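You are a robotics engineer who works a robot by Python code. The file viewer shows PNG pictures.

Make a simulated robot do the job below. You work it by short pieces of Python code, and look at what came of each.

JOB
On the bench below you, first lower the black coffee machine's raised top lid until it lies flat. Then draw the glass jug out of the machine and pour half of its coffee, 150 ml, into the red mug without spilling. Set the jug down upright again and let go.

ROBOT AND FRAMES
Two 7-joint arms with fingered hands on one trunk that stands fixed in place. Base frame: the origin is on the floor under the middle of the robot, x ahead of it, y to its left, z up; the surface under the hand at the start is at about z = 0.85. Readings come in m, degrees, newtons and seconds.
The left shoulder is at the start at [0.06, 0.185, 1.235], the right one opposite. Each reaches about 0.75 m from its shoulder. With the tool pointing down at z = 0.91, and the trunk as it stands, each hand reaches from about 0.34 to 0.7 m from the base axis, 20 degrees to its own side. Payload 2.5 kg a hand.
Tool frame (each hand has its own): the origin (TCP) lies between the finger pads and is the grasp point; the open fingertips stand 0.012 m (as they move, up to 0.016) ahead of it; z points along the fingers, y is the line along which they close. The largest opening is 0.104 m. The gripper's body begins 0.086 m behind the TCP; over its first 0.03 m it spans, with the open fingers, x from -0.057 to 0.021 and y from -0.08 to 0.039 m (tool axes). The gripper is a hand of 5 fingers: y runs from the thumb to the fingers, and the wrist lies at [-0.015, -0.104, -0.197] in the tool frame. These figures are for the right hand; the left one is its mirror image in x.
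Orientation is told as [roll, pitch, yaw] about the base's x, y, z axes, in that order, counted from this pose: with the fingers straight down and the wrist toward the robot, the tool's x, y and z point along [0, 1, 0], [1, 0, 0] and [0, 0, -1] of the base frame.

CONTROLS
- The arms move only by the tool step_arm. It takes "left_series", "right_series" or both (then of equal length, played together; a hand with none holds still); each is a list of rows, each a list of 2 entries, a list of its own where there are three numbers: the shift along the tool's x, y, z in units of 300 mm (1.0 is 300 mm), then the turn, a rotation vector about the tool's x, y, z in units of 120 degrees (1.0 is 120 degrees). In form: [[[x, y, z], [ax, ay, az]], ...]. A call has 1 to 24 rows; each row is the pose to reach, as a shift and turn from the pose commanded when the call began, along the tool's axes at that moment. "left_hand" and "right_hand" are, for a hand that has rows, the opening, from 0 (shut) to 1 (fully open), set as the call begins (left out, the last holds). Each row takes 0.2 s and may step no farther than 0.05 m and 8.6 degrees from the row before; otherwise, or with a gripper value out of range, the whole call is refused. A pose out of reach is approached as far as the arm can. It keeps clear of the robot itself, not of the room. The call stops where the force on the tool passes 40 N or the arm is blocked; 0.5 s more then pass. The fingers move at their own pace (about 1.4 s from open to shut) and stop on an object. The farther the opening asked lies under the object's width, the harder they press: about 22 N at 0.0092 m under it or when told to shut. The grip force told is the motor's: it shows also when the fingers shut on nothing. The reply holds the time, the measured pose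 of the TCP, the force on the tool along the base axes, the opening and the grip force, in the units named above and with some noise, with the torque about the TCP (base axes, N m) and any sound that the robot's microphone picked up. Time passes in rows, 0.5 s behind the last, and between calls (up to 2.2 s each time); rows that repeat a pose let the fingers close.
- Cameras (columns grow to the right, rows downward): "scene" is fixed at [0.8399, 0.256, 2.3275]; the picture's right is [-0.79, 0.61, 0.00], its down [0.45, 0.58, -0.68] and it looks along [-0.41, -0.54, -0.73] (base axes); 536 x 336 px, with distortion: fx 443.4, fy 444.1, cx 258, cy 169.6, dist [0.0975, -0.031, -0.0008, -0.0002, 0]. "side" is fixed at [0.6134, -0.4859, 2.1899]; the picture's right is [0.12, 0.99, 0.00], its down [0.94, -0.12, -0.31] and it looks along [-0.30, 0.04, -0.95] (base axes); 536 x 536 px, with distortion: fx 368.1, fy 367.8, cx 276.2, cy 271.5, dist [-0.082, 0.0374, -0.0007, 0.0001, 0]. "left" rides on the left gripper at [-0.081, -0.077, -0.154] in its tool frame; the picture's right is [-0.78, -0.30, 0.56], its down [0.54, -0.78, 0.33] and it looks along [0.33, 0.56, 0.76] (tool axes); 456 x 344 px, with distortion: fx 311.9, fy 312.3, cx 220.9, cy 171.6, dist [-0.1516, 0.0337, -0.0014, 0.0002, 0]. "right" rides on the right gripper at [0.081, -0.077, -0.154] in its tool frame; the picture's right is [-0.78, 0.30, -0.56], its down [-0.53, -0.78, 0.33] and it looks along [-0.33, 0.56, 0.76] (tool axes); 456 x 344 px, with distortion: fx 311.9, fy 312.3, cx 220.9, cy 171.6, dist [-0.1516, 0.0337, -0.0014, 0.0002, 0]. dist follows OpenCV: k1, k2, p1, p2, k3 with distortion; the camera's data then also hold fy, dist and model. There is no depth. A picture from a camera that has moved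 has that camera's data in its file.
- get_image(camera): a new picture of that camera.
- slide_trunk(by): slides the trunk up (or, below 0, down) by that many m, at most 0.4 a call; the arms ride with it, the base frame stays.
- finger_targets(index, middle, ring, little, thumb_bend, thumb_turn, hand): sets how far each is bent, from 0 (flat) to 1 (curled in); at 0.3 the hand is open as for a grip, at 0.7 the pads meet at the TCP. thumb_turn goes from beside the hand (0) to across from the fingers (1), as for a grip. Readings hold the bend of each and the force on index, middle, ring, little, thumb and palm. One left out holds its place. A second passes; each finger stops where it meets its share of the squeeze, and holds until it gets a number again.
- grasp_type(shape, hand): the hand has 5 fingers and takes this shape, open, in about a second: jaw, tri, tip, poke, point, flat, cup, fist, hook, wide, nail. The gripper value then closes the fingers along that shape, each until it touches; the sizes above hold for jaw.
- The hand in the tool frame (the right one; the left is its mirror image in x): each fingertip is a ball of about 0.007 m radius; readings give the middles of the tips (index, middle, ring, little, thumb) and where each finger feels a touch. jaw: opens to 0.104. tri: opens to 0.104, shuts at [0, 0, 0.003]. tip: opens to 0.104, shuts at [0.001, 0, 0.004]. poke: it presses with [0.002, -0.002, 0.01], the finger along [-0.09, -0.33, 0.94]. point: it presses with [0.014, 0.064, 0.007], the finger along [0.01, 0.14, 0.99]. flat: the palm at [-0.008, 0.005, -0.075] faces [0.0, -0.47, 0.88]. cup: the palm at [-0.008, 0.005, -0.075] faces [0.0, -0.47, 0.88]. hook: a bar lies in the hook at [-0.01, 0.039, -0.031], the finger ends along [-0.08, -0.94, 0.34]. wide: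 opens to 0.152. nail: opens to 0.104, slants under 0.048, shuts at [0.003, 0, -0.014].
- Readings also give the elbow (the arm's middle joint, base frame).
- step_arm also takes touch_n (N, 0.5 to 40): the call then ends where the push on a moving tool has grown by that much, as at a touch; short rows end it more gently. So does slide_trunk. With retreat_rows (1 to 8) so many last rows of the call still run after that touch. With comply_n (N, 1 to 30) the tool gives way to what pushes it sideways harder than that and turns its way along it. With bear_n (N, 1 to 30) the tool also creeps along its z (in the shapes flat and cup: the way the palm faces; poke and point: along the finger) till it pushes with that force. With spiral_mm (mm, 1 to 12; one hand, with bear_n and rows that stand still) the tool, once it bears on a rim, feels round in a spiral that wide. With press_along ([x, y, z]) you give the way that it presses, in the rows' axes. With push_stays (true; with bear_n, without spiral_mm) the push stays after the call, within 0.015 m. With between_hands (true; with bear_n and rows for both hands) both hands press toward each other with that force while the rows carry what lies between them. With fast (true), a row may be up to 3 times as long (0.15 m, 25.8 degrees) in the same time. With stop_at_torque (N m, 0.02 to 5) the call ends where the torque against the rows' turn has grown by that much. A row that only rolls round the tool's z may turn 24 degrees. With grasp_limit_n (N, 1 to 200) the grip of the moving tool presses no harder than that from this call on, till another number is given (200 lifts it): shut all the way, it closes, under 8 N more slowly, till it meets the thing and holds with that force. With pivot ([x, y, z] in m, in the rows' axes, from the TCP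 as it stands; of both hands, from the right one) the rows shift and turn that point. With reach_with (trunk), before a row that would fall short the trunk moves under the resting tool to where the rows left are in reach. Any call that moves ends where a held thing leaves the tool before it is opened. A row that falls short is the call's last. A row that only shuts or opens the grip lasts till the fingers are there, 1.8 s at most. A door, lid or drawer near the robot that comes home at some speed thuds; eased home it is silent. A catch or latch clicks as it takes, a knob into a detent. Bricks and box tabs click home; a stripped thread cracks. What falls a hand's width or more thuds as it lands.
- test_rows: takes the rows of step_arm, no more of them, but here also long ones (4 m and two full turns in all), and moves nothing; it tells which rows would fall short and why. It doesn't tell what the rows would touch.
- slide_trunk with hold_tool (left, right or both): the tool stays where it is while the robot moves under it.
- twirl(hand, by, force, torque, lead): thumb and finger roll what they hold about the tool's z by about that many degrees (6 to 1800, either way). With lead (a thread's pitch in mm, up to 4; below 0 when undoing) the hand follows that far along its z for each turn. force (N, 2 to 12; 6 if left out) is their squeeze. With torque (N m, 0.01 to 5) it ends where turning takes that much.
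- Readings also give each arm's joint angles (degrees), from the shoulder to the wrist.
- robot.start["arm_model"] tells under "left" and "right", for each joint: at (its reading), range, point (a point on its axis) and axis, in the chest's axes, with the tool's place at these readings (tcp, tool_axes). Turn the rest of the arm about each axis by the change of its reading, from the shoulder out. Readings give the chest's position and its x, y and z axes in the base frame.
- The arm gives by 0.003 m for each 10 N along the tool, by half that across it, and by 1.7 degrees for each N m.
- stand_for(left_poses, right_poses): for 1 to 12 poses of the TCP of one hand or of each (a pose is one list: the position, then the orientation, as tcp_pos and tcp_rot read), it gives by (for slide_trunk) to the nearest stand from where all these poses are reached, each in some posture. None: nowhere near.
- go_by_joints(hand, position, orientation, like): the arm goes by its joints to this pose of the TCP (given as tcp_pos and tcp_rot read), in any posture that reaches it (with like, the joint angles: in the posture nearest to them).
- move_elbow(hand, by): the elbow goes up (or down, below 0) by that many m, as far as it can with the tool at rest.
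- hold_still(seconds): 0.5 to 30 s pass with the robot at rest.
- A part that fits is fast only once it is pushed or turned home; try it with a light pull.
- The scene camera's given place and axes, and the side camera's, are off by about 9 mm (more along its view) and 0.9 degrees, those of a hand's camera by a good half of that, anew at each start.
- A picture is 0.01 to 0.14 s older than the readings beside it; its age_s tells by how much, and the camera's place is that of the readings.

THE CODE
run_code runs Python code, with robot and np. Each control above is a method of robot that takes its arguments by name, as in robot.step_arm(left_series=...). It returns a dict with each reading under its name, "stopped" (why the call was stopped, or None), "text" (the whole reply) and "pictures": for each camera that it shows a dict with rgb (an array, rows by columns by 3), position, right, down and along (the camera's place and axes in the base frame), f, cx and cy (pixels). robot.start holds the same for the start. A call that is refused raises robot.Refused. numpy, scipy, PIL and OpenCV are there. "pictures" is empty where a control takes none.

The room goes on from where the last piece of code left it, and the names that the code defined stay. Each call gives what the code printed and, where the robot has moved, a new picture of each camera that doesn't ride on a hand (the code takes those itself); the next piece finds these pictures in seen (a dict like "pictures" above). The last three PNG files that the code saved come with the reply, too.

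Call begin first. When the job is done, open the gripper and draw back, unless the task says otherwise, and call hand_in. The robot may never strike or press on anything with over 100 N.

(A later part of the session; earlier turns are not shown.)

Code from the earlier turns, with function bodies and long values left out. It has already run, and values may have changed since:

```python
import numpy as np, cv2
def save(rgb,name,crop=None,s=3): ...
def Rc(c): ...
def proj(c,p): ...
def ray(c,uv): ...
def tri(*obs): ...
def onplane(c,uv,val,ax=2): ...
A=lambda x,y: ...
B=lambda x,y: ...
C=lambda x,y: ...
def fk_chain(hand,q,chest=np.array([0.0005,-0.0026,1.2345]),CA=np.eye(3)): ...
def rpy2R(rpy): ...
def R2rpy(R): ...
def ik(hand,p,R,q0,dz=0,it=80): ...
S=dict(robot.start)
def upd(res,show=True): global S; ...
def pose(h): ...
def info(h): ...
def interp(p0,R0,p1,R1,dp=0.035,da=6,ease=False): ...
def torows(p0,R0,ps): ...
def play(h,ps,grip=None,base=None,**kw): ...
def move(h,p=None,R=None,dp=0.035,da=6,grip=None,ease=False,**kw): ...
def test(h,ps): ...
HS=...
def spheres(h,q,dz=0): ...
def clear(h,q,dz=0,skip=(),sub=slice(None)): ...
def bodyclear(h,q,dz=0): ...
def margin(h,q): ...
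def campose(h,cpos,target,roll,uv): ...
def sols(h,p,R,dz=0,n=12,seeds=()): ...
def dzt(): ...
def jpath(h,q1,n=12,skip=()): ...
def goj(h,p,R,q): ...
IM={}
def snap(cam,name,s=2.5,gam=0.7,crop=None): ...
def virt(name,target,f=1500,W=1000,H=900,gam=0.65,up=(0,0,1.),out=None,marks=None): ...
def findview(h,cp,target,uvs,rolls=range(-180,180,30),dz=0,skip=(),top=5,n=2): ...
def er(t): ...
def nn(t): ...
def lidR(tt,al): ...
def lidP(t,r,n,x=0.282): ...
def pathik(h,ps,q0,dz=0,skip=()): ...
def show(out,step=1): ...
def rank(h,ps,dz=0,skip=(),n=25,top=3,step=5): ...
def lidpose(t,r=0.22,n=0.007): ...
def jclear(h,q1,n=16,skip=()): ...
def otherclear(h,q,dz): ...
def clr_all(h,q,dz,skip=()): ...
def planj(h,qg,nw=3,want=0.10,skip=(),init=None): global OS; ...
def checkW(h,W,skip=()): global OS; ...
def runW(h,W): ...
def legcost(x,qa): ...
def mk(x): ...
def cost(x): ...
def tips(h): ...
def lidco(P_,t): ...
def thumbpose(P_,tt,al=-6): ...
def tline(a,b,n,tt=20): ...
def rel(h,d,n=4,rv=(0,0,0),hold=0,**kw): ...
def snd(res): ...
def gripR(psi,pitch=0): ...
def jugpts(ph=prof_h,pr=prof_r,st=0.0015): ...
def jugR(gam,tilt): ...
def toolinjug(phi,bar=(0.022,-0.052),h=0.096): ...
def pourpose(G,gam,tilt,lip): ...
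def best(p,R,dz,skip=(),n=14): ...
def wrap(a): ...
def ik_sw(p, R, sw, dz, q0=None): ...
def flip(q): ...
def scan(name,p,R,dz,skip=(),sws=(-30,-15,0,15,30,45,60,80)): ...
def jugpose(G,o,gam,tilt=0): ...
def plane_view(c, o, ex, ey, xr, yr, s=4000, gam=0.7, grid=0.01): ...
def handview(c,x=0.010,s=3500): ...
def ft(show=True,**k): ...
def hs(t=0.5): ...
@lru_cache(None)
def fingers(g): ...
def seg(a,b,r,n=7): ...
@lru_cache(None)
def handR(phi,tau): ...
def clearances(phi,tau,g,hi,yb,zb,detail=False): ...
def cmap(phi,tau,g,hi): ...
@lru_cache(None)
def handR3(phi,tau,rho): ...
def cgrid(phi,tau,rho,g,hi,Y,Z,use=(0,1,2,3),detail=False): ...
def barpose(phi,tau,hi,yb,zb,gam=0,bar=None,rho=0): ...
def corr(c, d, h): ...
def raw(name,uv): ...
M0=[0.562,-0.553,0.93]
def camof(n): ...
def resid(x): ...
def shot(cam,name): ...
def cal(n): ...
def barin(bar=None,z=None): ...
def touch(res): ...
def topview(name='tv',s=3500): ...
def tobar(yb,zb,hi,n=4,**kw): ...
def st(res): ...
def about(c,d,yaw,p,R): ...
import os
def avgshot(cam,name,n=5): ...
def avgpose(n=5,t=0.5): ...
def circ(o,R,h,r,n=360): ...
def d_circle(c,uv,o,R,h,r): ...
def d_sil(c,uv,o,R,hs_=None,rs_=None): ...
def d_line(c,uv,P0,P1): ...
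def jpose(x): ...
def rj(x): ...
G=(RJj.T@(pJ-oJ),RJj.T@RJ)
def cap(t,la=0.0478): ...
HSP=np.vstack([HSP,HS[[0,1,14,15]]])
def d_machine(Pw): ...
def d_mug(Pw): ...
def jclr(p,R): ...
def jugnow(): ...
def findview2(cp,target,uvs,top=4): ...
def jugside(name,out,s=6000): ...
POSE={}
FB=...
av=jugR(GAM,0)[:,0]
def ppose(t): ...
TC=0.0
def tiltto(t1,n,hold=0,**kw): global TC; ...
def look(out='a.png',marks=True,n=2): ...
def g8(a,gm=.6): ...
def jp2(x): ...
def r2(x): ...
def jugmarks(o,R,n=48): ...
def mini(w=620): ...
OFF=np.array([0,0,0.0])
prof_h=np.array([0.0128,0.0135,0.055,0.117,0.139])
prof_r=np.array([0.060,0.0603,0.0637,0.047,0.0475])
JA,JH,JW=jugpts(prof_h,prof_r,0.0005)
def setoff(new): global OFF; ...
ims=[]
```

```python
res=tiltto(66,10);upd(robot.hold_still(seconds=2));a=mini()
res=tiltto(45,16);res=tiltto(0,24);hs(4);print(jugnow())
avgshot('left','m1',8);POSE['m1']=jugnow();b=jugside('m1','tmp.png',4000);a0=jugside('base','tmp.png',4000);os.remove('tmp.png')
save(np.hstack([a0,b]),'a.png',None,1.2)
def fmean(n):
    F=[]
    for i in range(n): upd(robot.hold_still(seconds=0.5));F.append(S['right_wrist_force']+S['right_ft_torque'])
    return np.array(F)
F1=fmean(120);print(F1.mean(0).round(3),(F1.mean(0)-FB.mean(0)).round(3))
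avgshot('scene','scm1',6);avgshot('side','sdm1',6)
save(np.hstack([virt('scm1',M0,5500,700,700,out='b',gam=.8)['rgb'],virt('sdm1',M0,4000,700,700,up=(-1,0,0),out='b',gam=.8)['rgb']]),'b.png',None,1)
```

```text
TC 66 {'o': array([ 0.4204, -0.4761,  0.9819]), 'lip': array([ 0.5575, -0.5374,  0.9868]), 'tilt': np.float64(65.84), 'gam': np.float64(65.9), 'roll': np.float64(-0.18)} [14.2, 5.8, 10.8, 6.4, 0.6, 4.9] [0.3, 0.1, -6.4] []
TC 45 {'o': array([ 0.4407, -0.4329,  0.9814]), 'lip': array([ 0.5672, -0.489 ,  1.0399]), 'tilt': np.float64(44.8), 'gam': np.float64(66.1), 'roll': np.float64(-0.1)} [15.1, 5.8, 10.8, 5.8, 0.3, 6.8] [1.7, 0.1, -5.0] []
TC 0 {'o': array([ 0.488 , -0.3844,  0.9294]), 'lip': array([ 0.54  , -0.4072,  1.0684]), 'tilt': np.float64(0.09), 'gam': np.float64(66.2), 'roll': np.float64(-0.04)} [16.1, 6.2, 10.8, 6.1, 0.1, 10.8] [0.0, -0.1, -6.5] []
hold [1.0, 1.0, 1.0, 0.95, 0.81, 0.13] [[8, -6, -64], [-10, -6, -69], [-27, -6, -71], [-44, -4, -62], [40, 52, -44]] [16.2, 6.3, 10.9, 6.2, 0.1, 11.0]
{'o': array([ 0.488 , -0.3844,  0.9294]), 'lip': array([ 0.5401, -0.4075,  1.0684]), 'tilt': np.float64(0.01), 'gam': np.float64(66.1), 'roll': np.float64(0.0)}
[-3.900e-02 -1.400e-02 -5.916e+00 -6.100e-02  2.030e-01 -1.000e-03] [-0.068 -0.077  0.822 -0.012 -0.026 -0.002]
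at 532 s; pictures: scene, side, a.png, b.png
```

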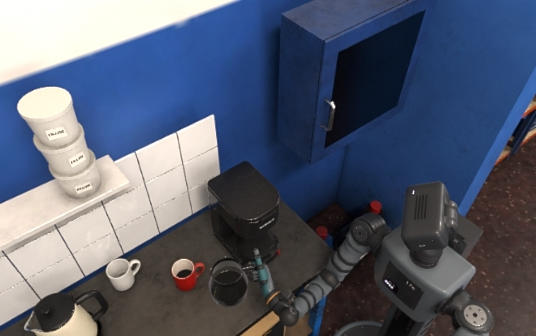

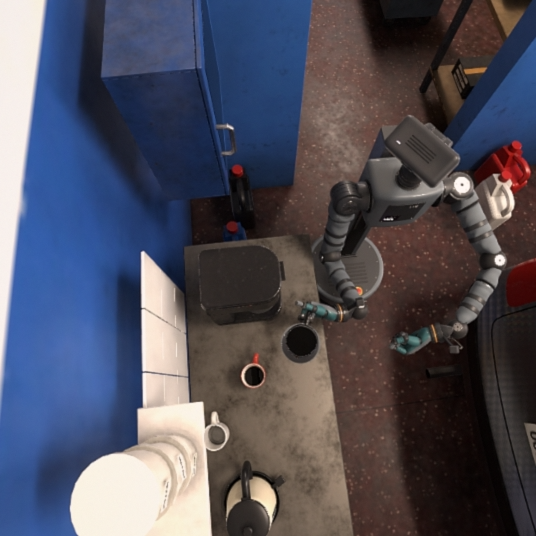

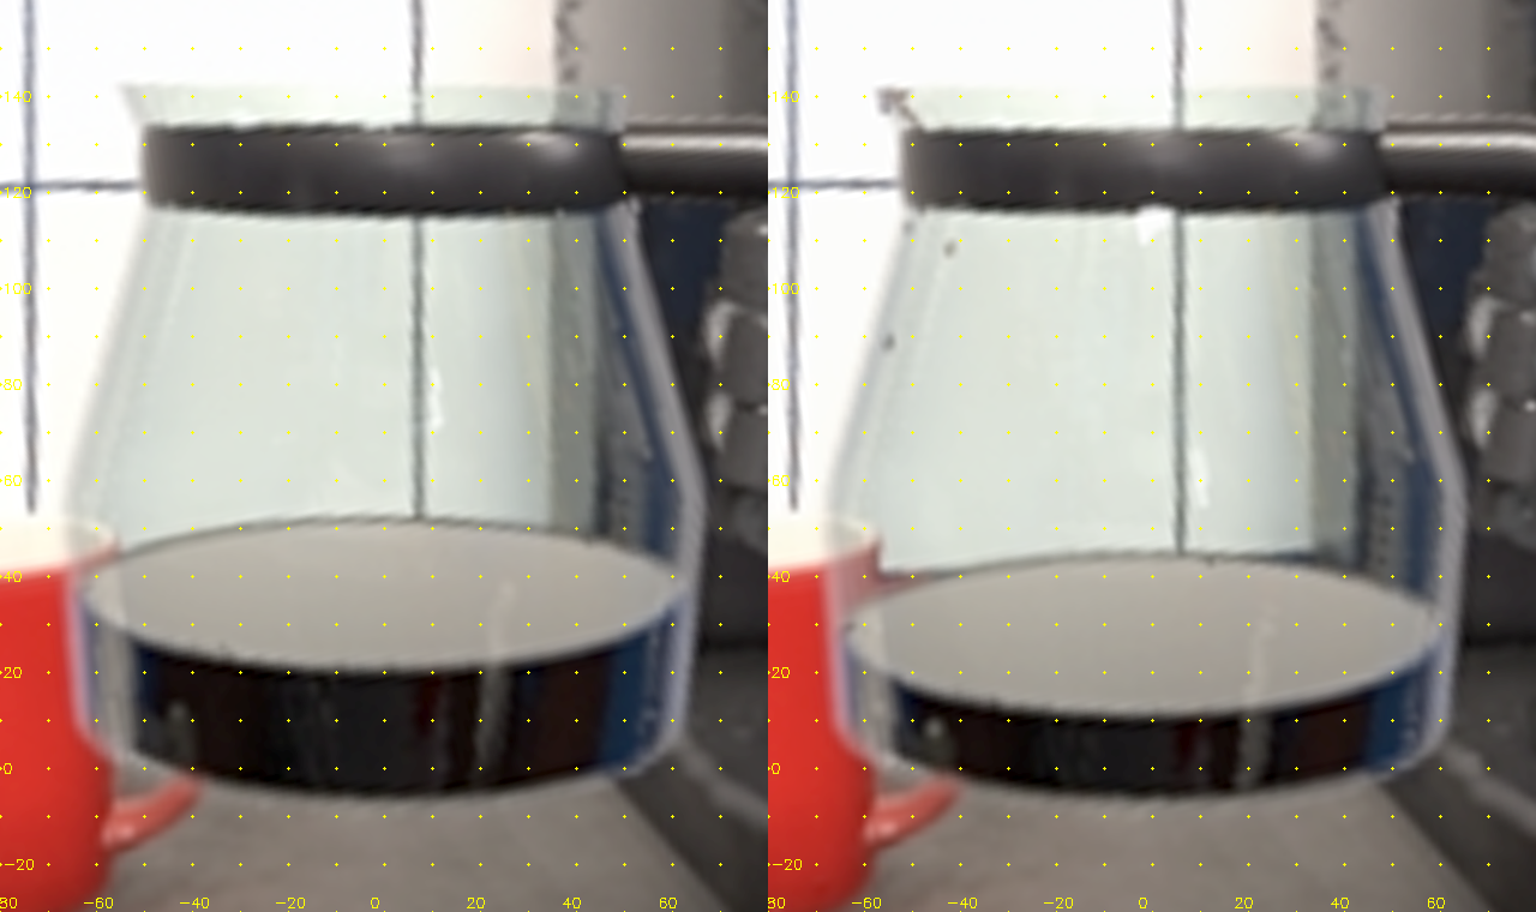

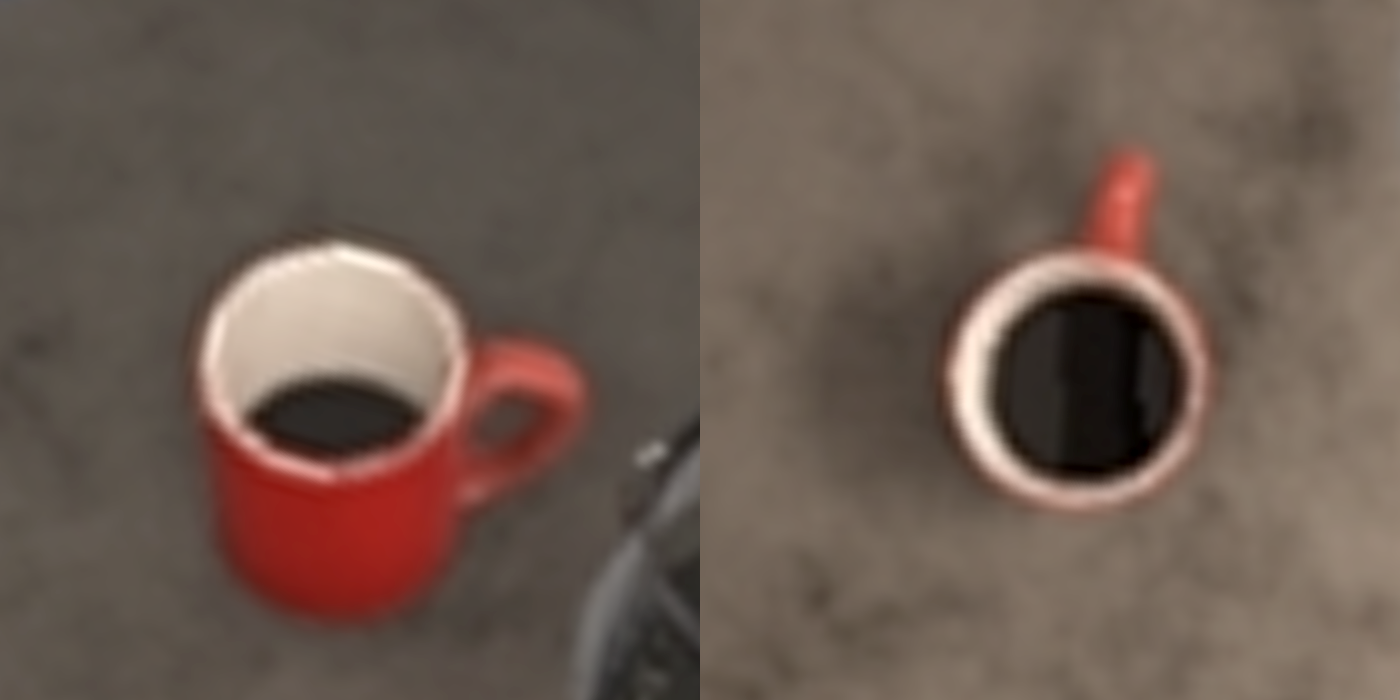

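```python
def fboth(n):
    F=[]
    for i in range(n): upd(robot.hold_still(seconds=0.5));F.append(S['right_wrist_force']+S['left_wrist_force'])
    return np.array(F)
F1b=fboth(400);print(F1b.reshape(4,100,6).mean(1).round(3),F1b.mean(0).round(3),F1b.std(0).round(2))
IM['sd0c']=cal('sd0');IM['sc0c']=cal('sc0')
ims=[plane_view(IM[n],[0,0,0.85],[0,1,0],[-1,0,0],(-0.70,-0.40),(-0.68,-0.38),2000,gam=.8,grid=0)[0] for n in('sd0c','sdm1')]
ims2=[plane_view(IM[n],[0,0,0.85],[0,1,0],[-1,0,0],(-0.70,-0.40),(-0.68,-0.38),2000,gam=.8,grid=0)[0] for n in('sc0c','scm1')]
save(np.vstack([np.hstack([a[:599,:599] for a in ims]),np.hstack([a[:599,:599] for a in ims2])]),'a.png',None,1)
```

```text
[[-4.100e-02  9.000e-03 -5.835e+00  1.620e-01  1.300e-02 -7.500e-02]
 [ 8.700e-02 -5.500e-02 -5.780e+00 -1.250e-01  4.300e-02 -5.500e-02]
 [-5.300e-02 -4.800e-02 -5.913e+00  2.500e-02  9.700e-02 -0.000e+00]
 [ 1.000e-02 -5.000e-03 -5.791e+00  4.200e-02  6.000e-03 -1.180e-01]] [ 1.00e-03 -2.50e-02 -5.83e+00  2.60e-02  4.00e-02 -6.20e-02] [0.49 0.49 0.5  0.51 0.48 0.53]
at 736 s; pictures: scene, side, a.png
```

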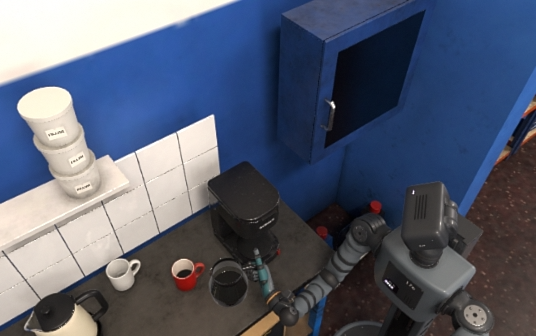

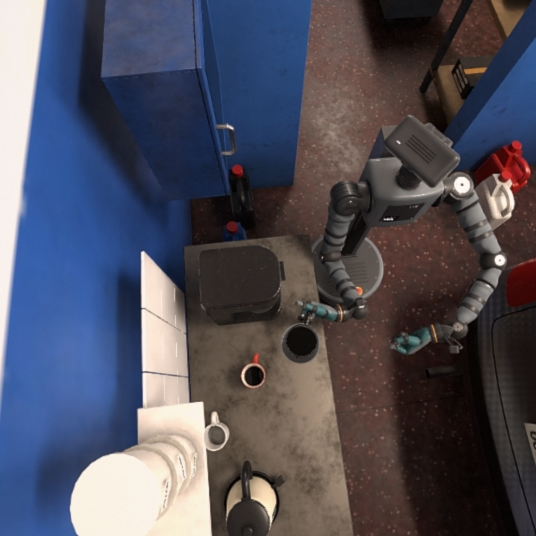

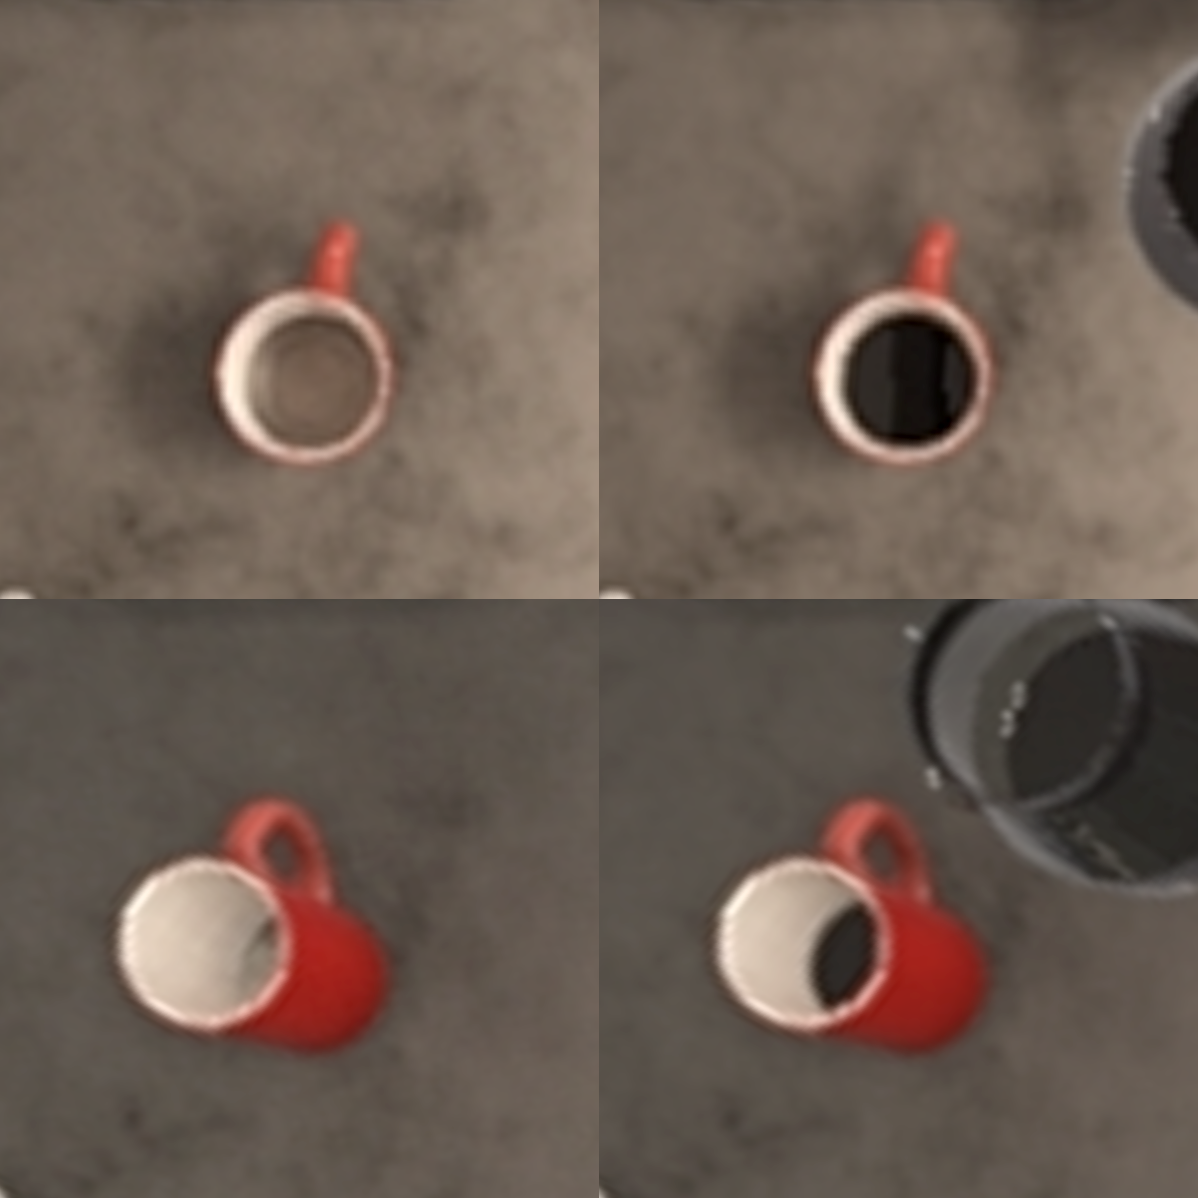

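```python
OFF=-0.003*av+np.array([0,0,-0.002])
res=tiltto(45,24);res=tiltto(66,16);upd(robot.hold_still(seconds=2));look('b.png',n=1)
res=tiltto(76.5,14);upd(robot.hold_still(seconds=3))
save(mini(),'a.png',None,1.3)
```

```text
TC 45 {'o': array([ 0.4422, -0.4335,  0.9809]), 'lip': array([ 0.5685, -0.4899,  1.0394]), 'tilt': np.float64(44.75), 'gam': np.float64(65.9), 'roll': np.float64(-0.23)} [16.5, 6.4, 10.9, 6.0, 0.0, 7.6] [0.9, 0.5, -5.6] []
TC 66 {'o': array([ 0.4243, -0.4764,  0.9813]), 'lip': array([ 0.5613, -0.5379,  0.9869]), 'tilt': np.float64(65.55), 'gam': np.float64(65.8), 'roll': np.float64(-0.13)} [15.7, 6.2, 11.0, 6.3, 0.2, 5.2] [-0.4, -0.3, -5.9] []
TC 76.5 {'o': array([ 0.4248, -0.4788,  0.9952]), 'lip': array([ 0.5604, -0.5394,  0.9731]), 'tilt': np.float64(76.14), 'gam': np.float64(65.9), 'roll': np.float64(-0.15)} [15.3, 6.2, 11.2, 6.4, 0.3, 4.2] [-0.4, -0.2, -6.7] []
at 753 s; pictures: scene, side, b.png, a.png
```

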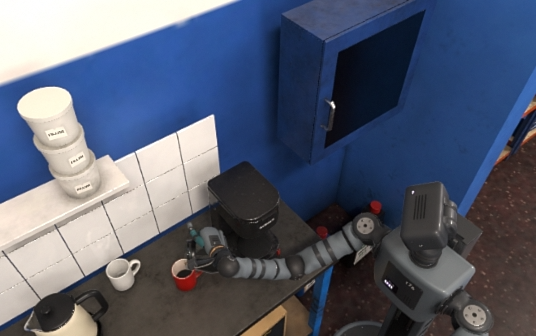

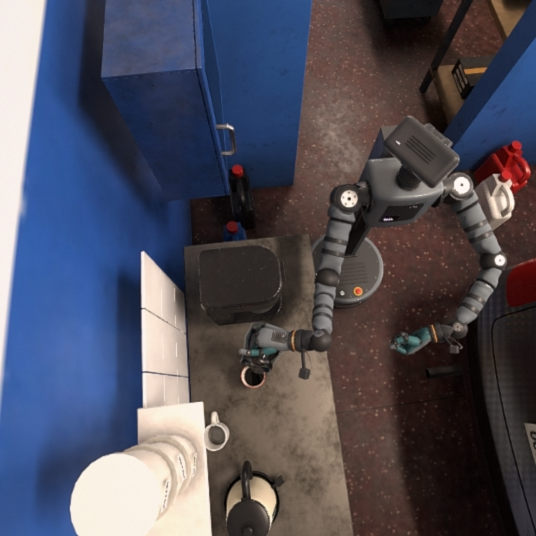

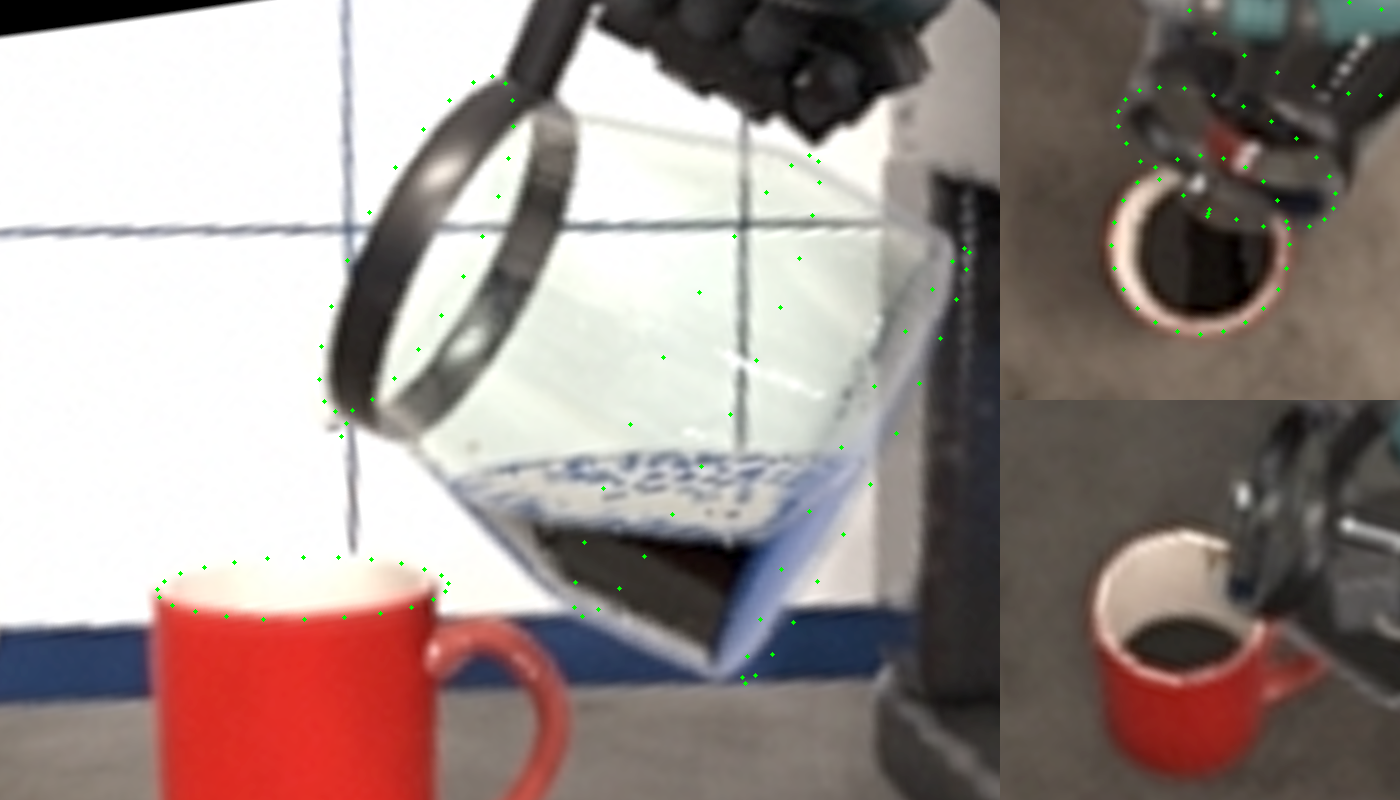

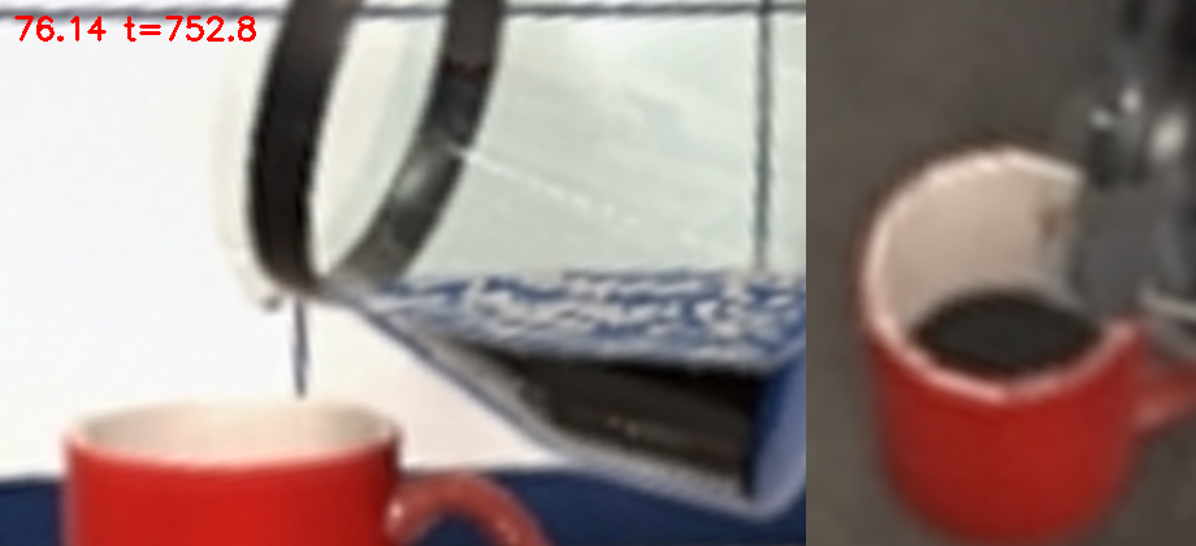

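```python
setoff([0,0,-0.002]);ims=[]
tiltto(81.3,18);ims.append(mini(520))
t_act=jugnow()['tilt'];tiltto(TC+min(1.6,max(0.2,82.3-t_act)),7);ims.append(mini(520))
upd(robot.hold_still(seconds=3));ims.append(mini(520));T2=jugnow()['tilt']
tiltto(68,10);upd(robot.hold_still(seconds=2));ims.append(mini(520))
save(np.vstack([np.hstack(ims[:2]),np.hstack(ims[2:])]),'b.png',None,1)
res=tiltto(45,16);res=tiltto(0,24);hs(4)
avgshot('left','m2',8);POSE['m2']=jugnow()
save(np.hstack([jugside(n,'a.png',3300) for n in('base','m1','m2')]),'a.png',None,1)
F2=fboth(300);print(F2.mean(0).round(3),'poured by force',((F2[:,2].mean()-FB[:,2].mean())/9.81*1000).round(1))
```

```text
TC 81.3 {'o': array([ 0.4307, -0.4803,  1.0031]), 'lip': array([ 0.5641, -0.5403,  0.9685]), 'tilt': np.float64(81.0), 'gam': np.float64(65.8), 'roll': np.float64(-0.24)} [15.3, 6.1, 11.0, 8.7, 0.3, 4.4] [0.1, 0.2, -6.0] []
TC 82.6 {'o': array([ 0.4308, -0.4817,  1.0049]), 'lip': array([ 0.5637, -0.5408,  0.9674]), 'tilt': np.float64(82.15), 'gam': np.float64(66.1), 'roll': np.float64(-0.18)} [15.4, 6.2, 10.9, 8.7, 0.3, 4.4] [-0.2, 0.0, -4.6] []
TC 68 {'o': array([ 0.4257, -0.4802,  0.9838]), 'lip': array([ 0.5629, -0.5414,  0.9832]), 'tilt': np.float64(67.94), 'gam': np.float64(65.9), 'roll': np.float64(-0.1)} [15.9, 6.1, 11.0, 8.7, 0.2, 5.3] [0.6, 0.4, -5.6] []
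TC 45 {'o': array([ 0.4429, -0.4345,  0.9825]), 'lip': array([ 0.5694, -0.4909,  1.0407]), 'tilt': np.float64(44.93), 'gam': np.float64(65.9), 'roll': np.float64(-0.16)} [16.9, 6.5, 11.2, 6.3, 0.1, 6.7] [-0.6, 0.3, -5.9] []
TC 0 {'o': array([ 0.4887, -0.3848,  0.9299]), 'lip': array([ 0.5402, -0.408 ,  1.0691]), 'tilt': np.float64(0.21), 'gam': np.float64(65.7), 'roll': np.float64(-0.0)} [17.6, 6.4, 11.4, 7.1, 0.0, 9.9] [-1.0, 0.2, -5.7] []
hold [1.0, 1.0, 1.0, 0.96, 0.81, 0.13] [[8, -6, -64], [-10, -6, -69], [-27, -8, -73], [-45, -5, -64], [40, 52, -44]] [17.4, 6.4, 11.2, 7.1, 0.1, 9.8]
[-5.700e-02 -1.000e-03 -5.291e+00  5.000e-03 -1.100e-02  2.900e-02] poured by force 147.5
at 939 s; pictures: scene, side, b.png, a.png
```

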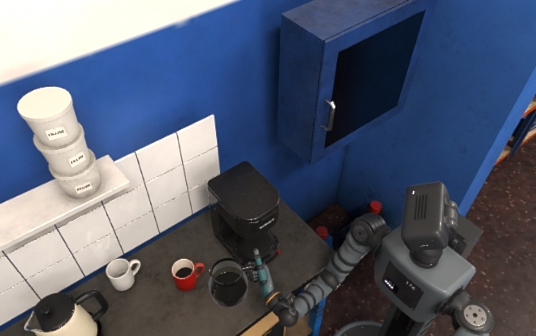

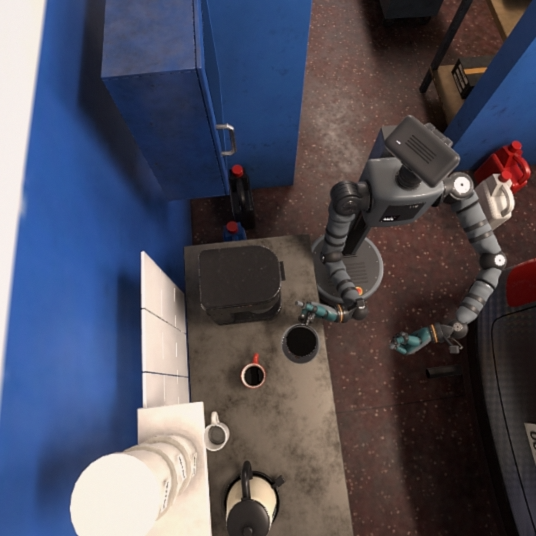

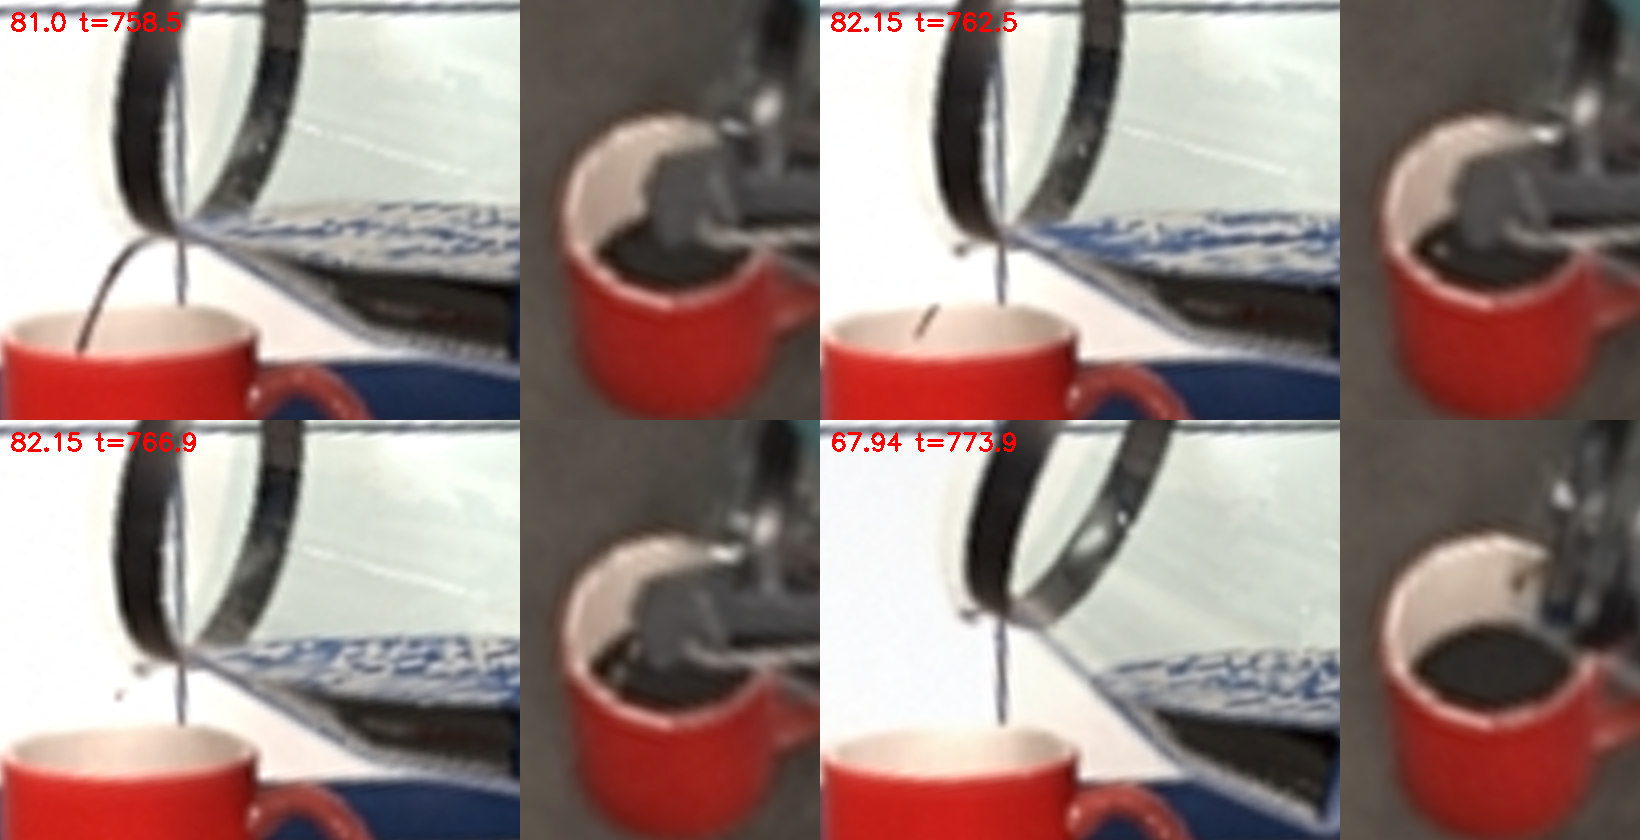

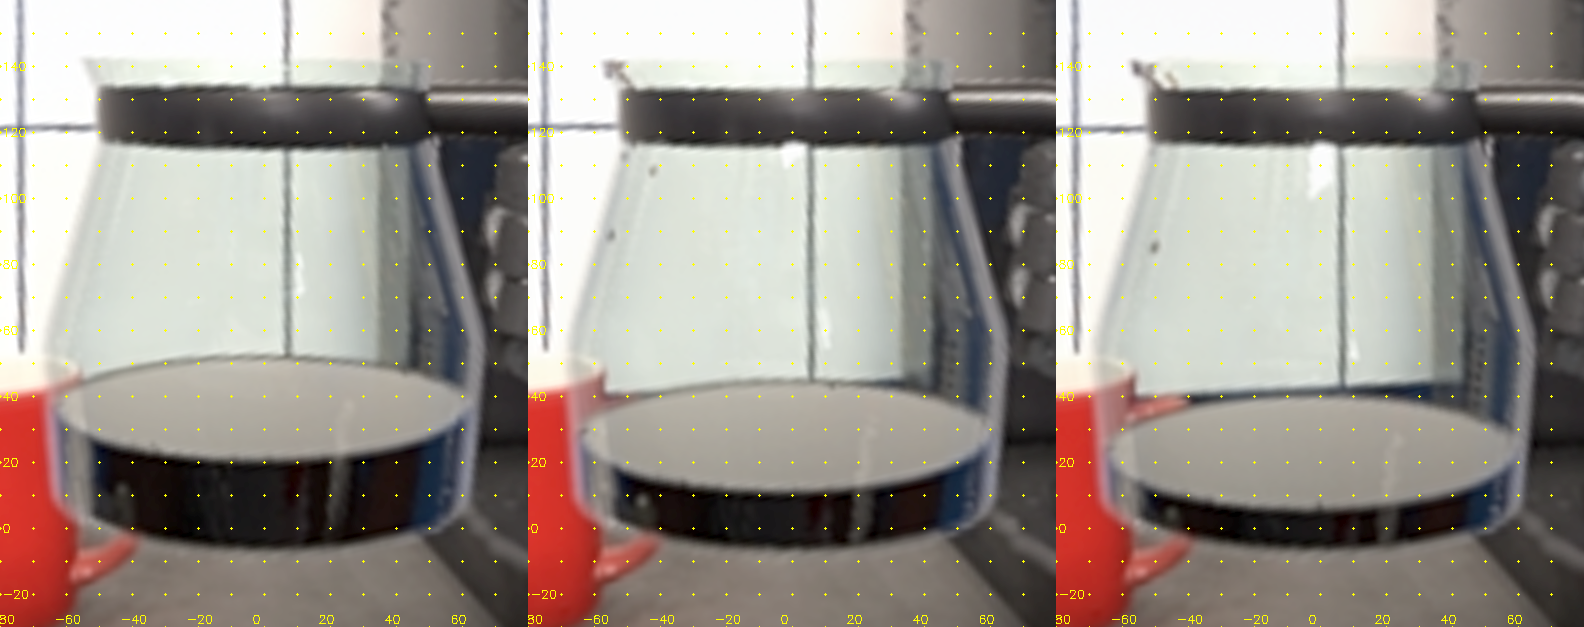

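```python
def edge(name):
    c=IM[name];o=np.array(POSE[name]['o']);d=o[:2]-c['position'][:2];D=np.linalg.norm(d);d/=D
    im,f=plane_view(c,o,[d[1],-d[0],0],[0,0,1],(-0.02,0.0),(-0.02,0.14),10000,gam=1,grid=0);pr=im.mean((1,2));h=0.14-(np.arange(len(pr))+.5)/1e4
    g=np.gradient(cv2.GaussianBlur(pr[:,None],(0,0),5).ravel());out=[]
    for a,b,s in[(0.0,0.026,-1),(-0.012,-0.001,1),(0.11,0.122,1)]:
        m=(h>a)&(h<b);out.append(h[m][(s*g[m]).argmax()])
    return np.round(np.array(out)*1000*(D-.061)/D,2)
E=np.array([edge(n) for n in('base','m1','m2')]);print(E,E[:,0]-E[:,1])
DOWN=np.array([0.49,-0.40,0.85-0.0105])
for dz in(-0.11,-0.14): scan('down',*jugpose(G,DOWN,68),dz,sws=(-8,0,8))
print(jclr(*jugpose(G,DOWN,68)));p,R=jugpose(G,DOWN,68);H=p+HSP[:,:3]@R.T;m=H[:,1]-HSP[:,3]<-0.279;print('hand lowest over bench',(H[m,2]-HSP[m,3]).min())
```

```text
[[18.1  -5.4  99.05]
 [ 9.89 -5.48 99.6 ]
 [ 5.14 -5.48 99.79]] [23.5  15.37 10.62]
down dz -0.11 wrist [ 0.4  -0.19  0.9 ]
    -8 [15 -5  7 87 77 78 -4] m+ 17.7 m- -3.6 body -0.012 (0.053, 'bench')
    0 [14  0  1 87 83 84 -5] m+ 23.1 m- -2.6 body 0.006 (0.04, 'bench')
    8 [14  5 -5 87 88 90 -6] m+ 25.5 m- -2.1 body 0.02 (0.018, 'bench')
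down dz -0.14 wrist [ 0.4  -0.19  0.9 ]
    -8 [ 16  -6   6  93  78  77 -11] m+ 17.5 m- 2.9 body -0.012 (0.053, 'bench')
    0 [ 15   0   1  92  83  83 -12] m+ 23.1 m- 3.9 body 0.006 (0.038, 'bench')
    8 [ 16   6  -5  92  89  89 -12] m+ 26.0 m- 4.3 body 0.021 (0.014, 'bench')
[ 0.066  0.063  0.051 -0.005]
hand lowest over bench 0.867046429448484
at 939 s; pictures: none, as the robot has not moved
```

```python
rel('right',(0,-0.009,0),4)
upd(robot.slide_trunk(by=-0.062,touch_n=5));info('right');print(jugnow(),clear('right',np.array(S['right_joint angles']),dzt(),(),slice(len(HS),None)))
p,R=pose('right');print(test('right',[(p+[0,0,-0.035],R),(p+[-0.05,0.015,-0.03],R)]))
avgshot('left','d1',3);POSE['d1']=jugnow();jugside('d1','a.png',5000)
```

```text
right t 944.7 p [0.4443, -0.3949, 0.9768] rot [100.0, -0.7, -141.1] F [-0.4, 0.4, -6.0] T [-0.05, 0.21, 0.01] w 0.0002 gf 21.9 
  q [19.2, 8.8, -9.3, 97.9, -89.4, -95.2, 159.2] elb [0.1657, -0.2234, 0.8377] chest [0.0054, -0.0017, 1.0826] ff [17.9, 6.6, 11.5, 6.9, 0.1, 10.2] bend [1.0, 1.0, 1.0, 0.96, 0.81, 0.13]
{'o': array([ 0.4877, -0.3944,  0.8676]), 'lip': array([ 0.5392, -0.4176,  1.0068]), 'tilt': np.float64(0.21), 'gam': np.float64(65.7), 'roll': np.float64(-0.0)} (0.001, 'bench', 5)
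every row is in reach
right fingertips at the last pose, as now bent (base frame): [[0.36, -0.327, 0.943], [0.359, -0.326, 0.924], [0.359, -0.325, 0.907], [0.365, -0.336, 0.893], [0.324, -0.375, 0.977]]
at 945 s; pictures: scene, side, a.png
```

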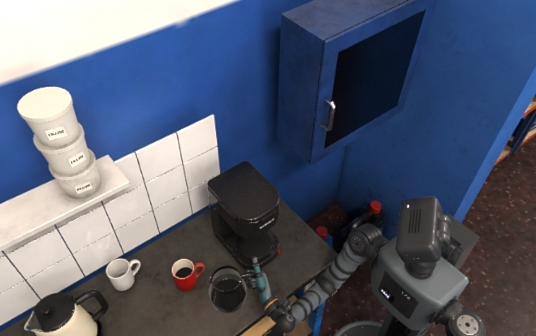

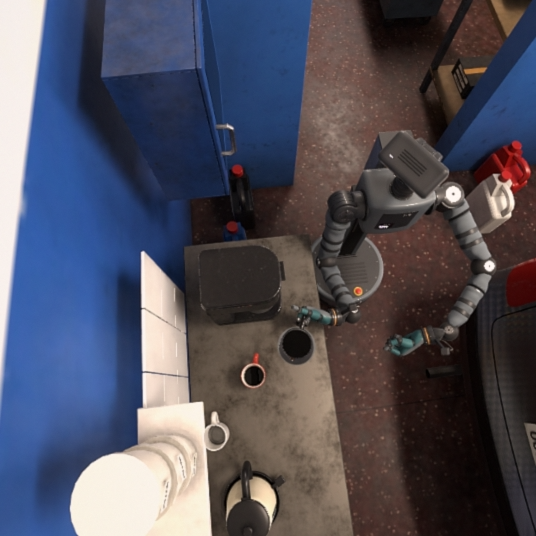

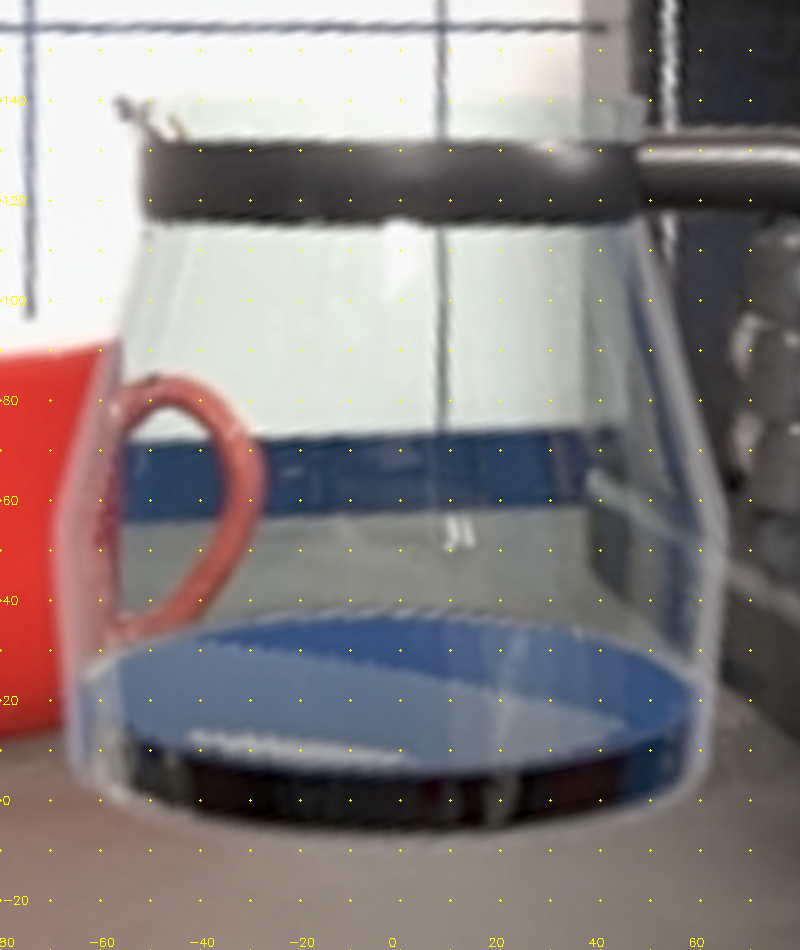

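```python
upd(robot.move_elbow(hand='right',by=-0.01));info('right');print(jugnow())
res=rel('right',(0,0,-0.018),6,touch_n=3);info('right');print(jugnow())
for i in range(8):
    res=rel('right',(0,0,-0.002),3,hold=2,touch_n=3);f=fmean(4)[:,2].mean();print(jugnow()['o'],round(f,2),S['right_ft_torque'],S['right_elbow'],S['right_joint angles'][6],S['right_finger forces'],[l for l in res['text'].split('\n') if 'sound' in l.lower()])
    if f>-2.5 or res.get('stopped'): break
avgshot('left','d2',3);POSE['d2']=jugnow();jugside('d2','a.png',5000)
```

```text
right t 945.2 p [0.4443, -0.3949, 0.9766] rot [99.9, -0.7, -141.1] F [0.5, 0.1, -4.4] T [-0.07, 0.19, 0.02] w 0.0002 gf 21.8 
  q [19.2, 8.8, -9.3, 97.8, -89.4, -95.2, 159.2] elb [0.1657, -0.2234, 0.8377] chest [0.0054, -0.0017, 1.0826] ff [17.7, 6.6, 11.6, 7.0, 0.0, 10.3] bend [1.0, 1.0, 1.0, 0.96, 0.81, 0.13]
{'o': array([ 0.4876, -0.3942,  0.8673]), 'lip': array([ 0.5392, -0.4177,  1.0064]), 'tilt': np.float64(0.13), 'gam': np.float64(65.7), 'roll': np.float64(0.04)}
right t 946.7 p [0.4465, -0.3959, 0.959] rot [100.0, -0.7, -141.1] F [-0.3, 0.2, -5.4] T [-0.07, 0.19, -0.02] w 0.0002 gf 22.2 
  q [17.9, 8.6, -9.3, 95.3, -89.5, -95.4, 163.0] elb [0.1587, -0.2217, 0.8357] chest [0.0054, -0.0017, 1.0826] ff [17.9, 6.7, 11.5, 6.9, 0.0, 10.3] bend [1.0, 1.0, 1.0, 0.96, 0.81, 0.13]
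{'o': array([ 0.4899, -0.3954,  0.8498]), 'lip': array([ 0.5414, -0.4186,  0.989 ]), 'tilt': np.float64(0.21), 'gam': np.float64(65.7), 'roll': np.float64(-0.0)}
[ 0.4893 -0.3954  0.8465] -5.48 [-0.04, 0.2, 0.0] [0.1587, -0.2217, 0.8357] 163.4 [17.9, 6.6, 11.6, 6.8, 0.0, 10.1] []
[ 0.4901 -0.3946  0.8457] -4.97 [-0.04, 0.17, 0.02] [0.1613, -0.2235, 0.8357] 163.8 [17.8, 6.7, 11.5, 6.9, 0.1, 10.3] []
[ 0.4892 -0.3947  0.8431] -4.18 [-0.11, 0.17, 0.0] [0.1607, -0.2213, 0.8327] 164.5 [16.6, 6.7, 11.6, 7.3, 0.1, 8.8] []
STOPPED: stopped in row 5 (right hand): the force on the tool changed by as much as was asked; the commanded pose now lies on the row's line, as far along as the tool got
[ 0.4885 -0.3951  0.8418] -3.05 [-0.14, 0.14, 0.01] [0.1579, -0.2192, 0.8357] 164.8 [15.8, 6.8, 11.6, 7.7, 0.2, 7.7] []
at 961 s; pictures: scene, side, a.png
```

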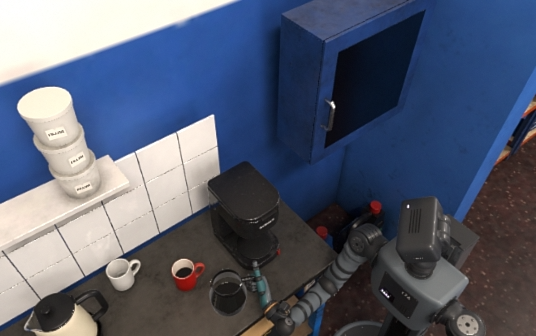

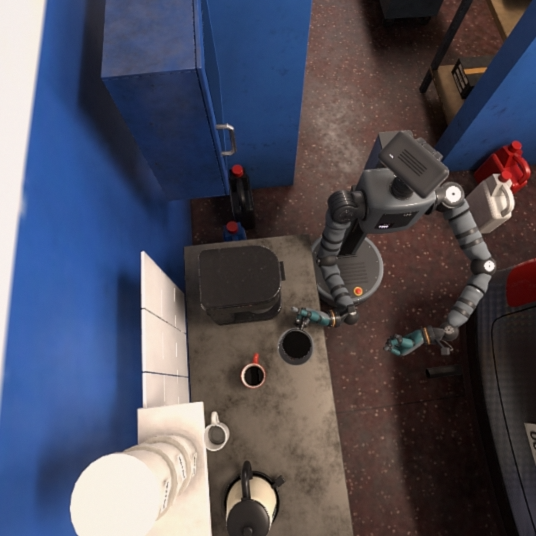

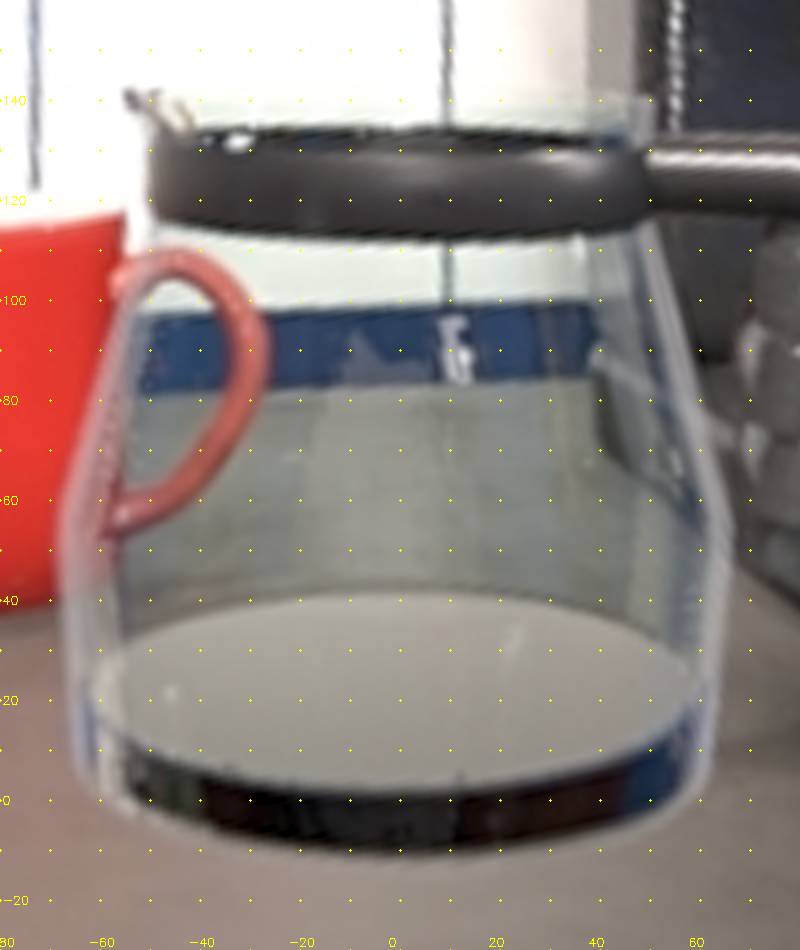

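```python
for i in range(4):
    res=rel('right',(0,0,-0.0012),2,hold=2);F=fmean(6);f=F[:,2].mean();print(jugnow()['o'],F.mean(0).round(2),S['right_elbow'],S['right_finger forces'])
    if f>-1.0: break
avgshot('left','d2',3);POSE['d2']=jugnow();jugside('d2','a.png',5000)
```

```text
[ 0.4879 -0.3947  0.8409] [-0.6   0.87 -0.18 -0.15  0.19 -0.01] [0.1576, -0.2222, 0.8334] [14.7, 6.8, 11.6, 8.0, 0.5, 6.5]
at 965 s; pictures: scene, side, a.png
```

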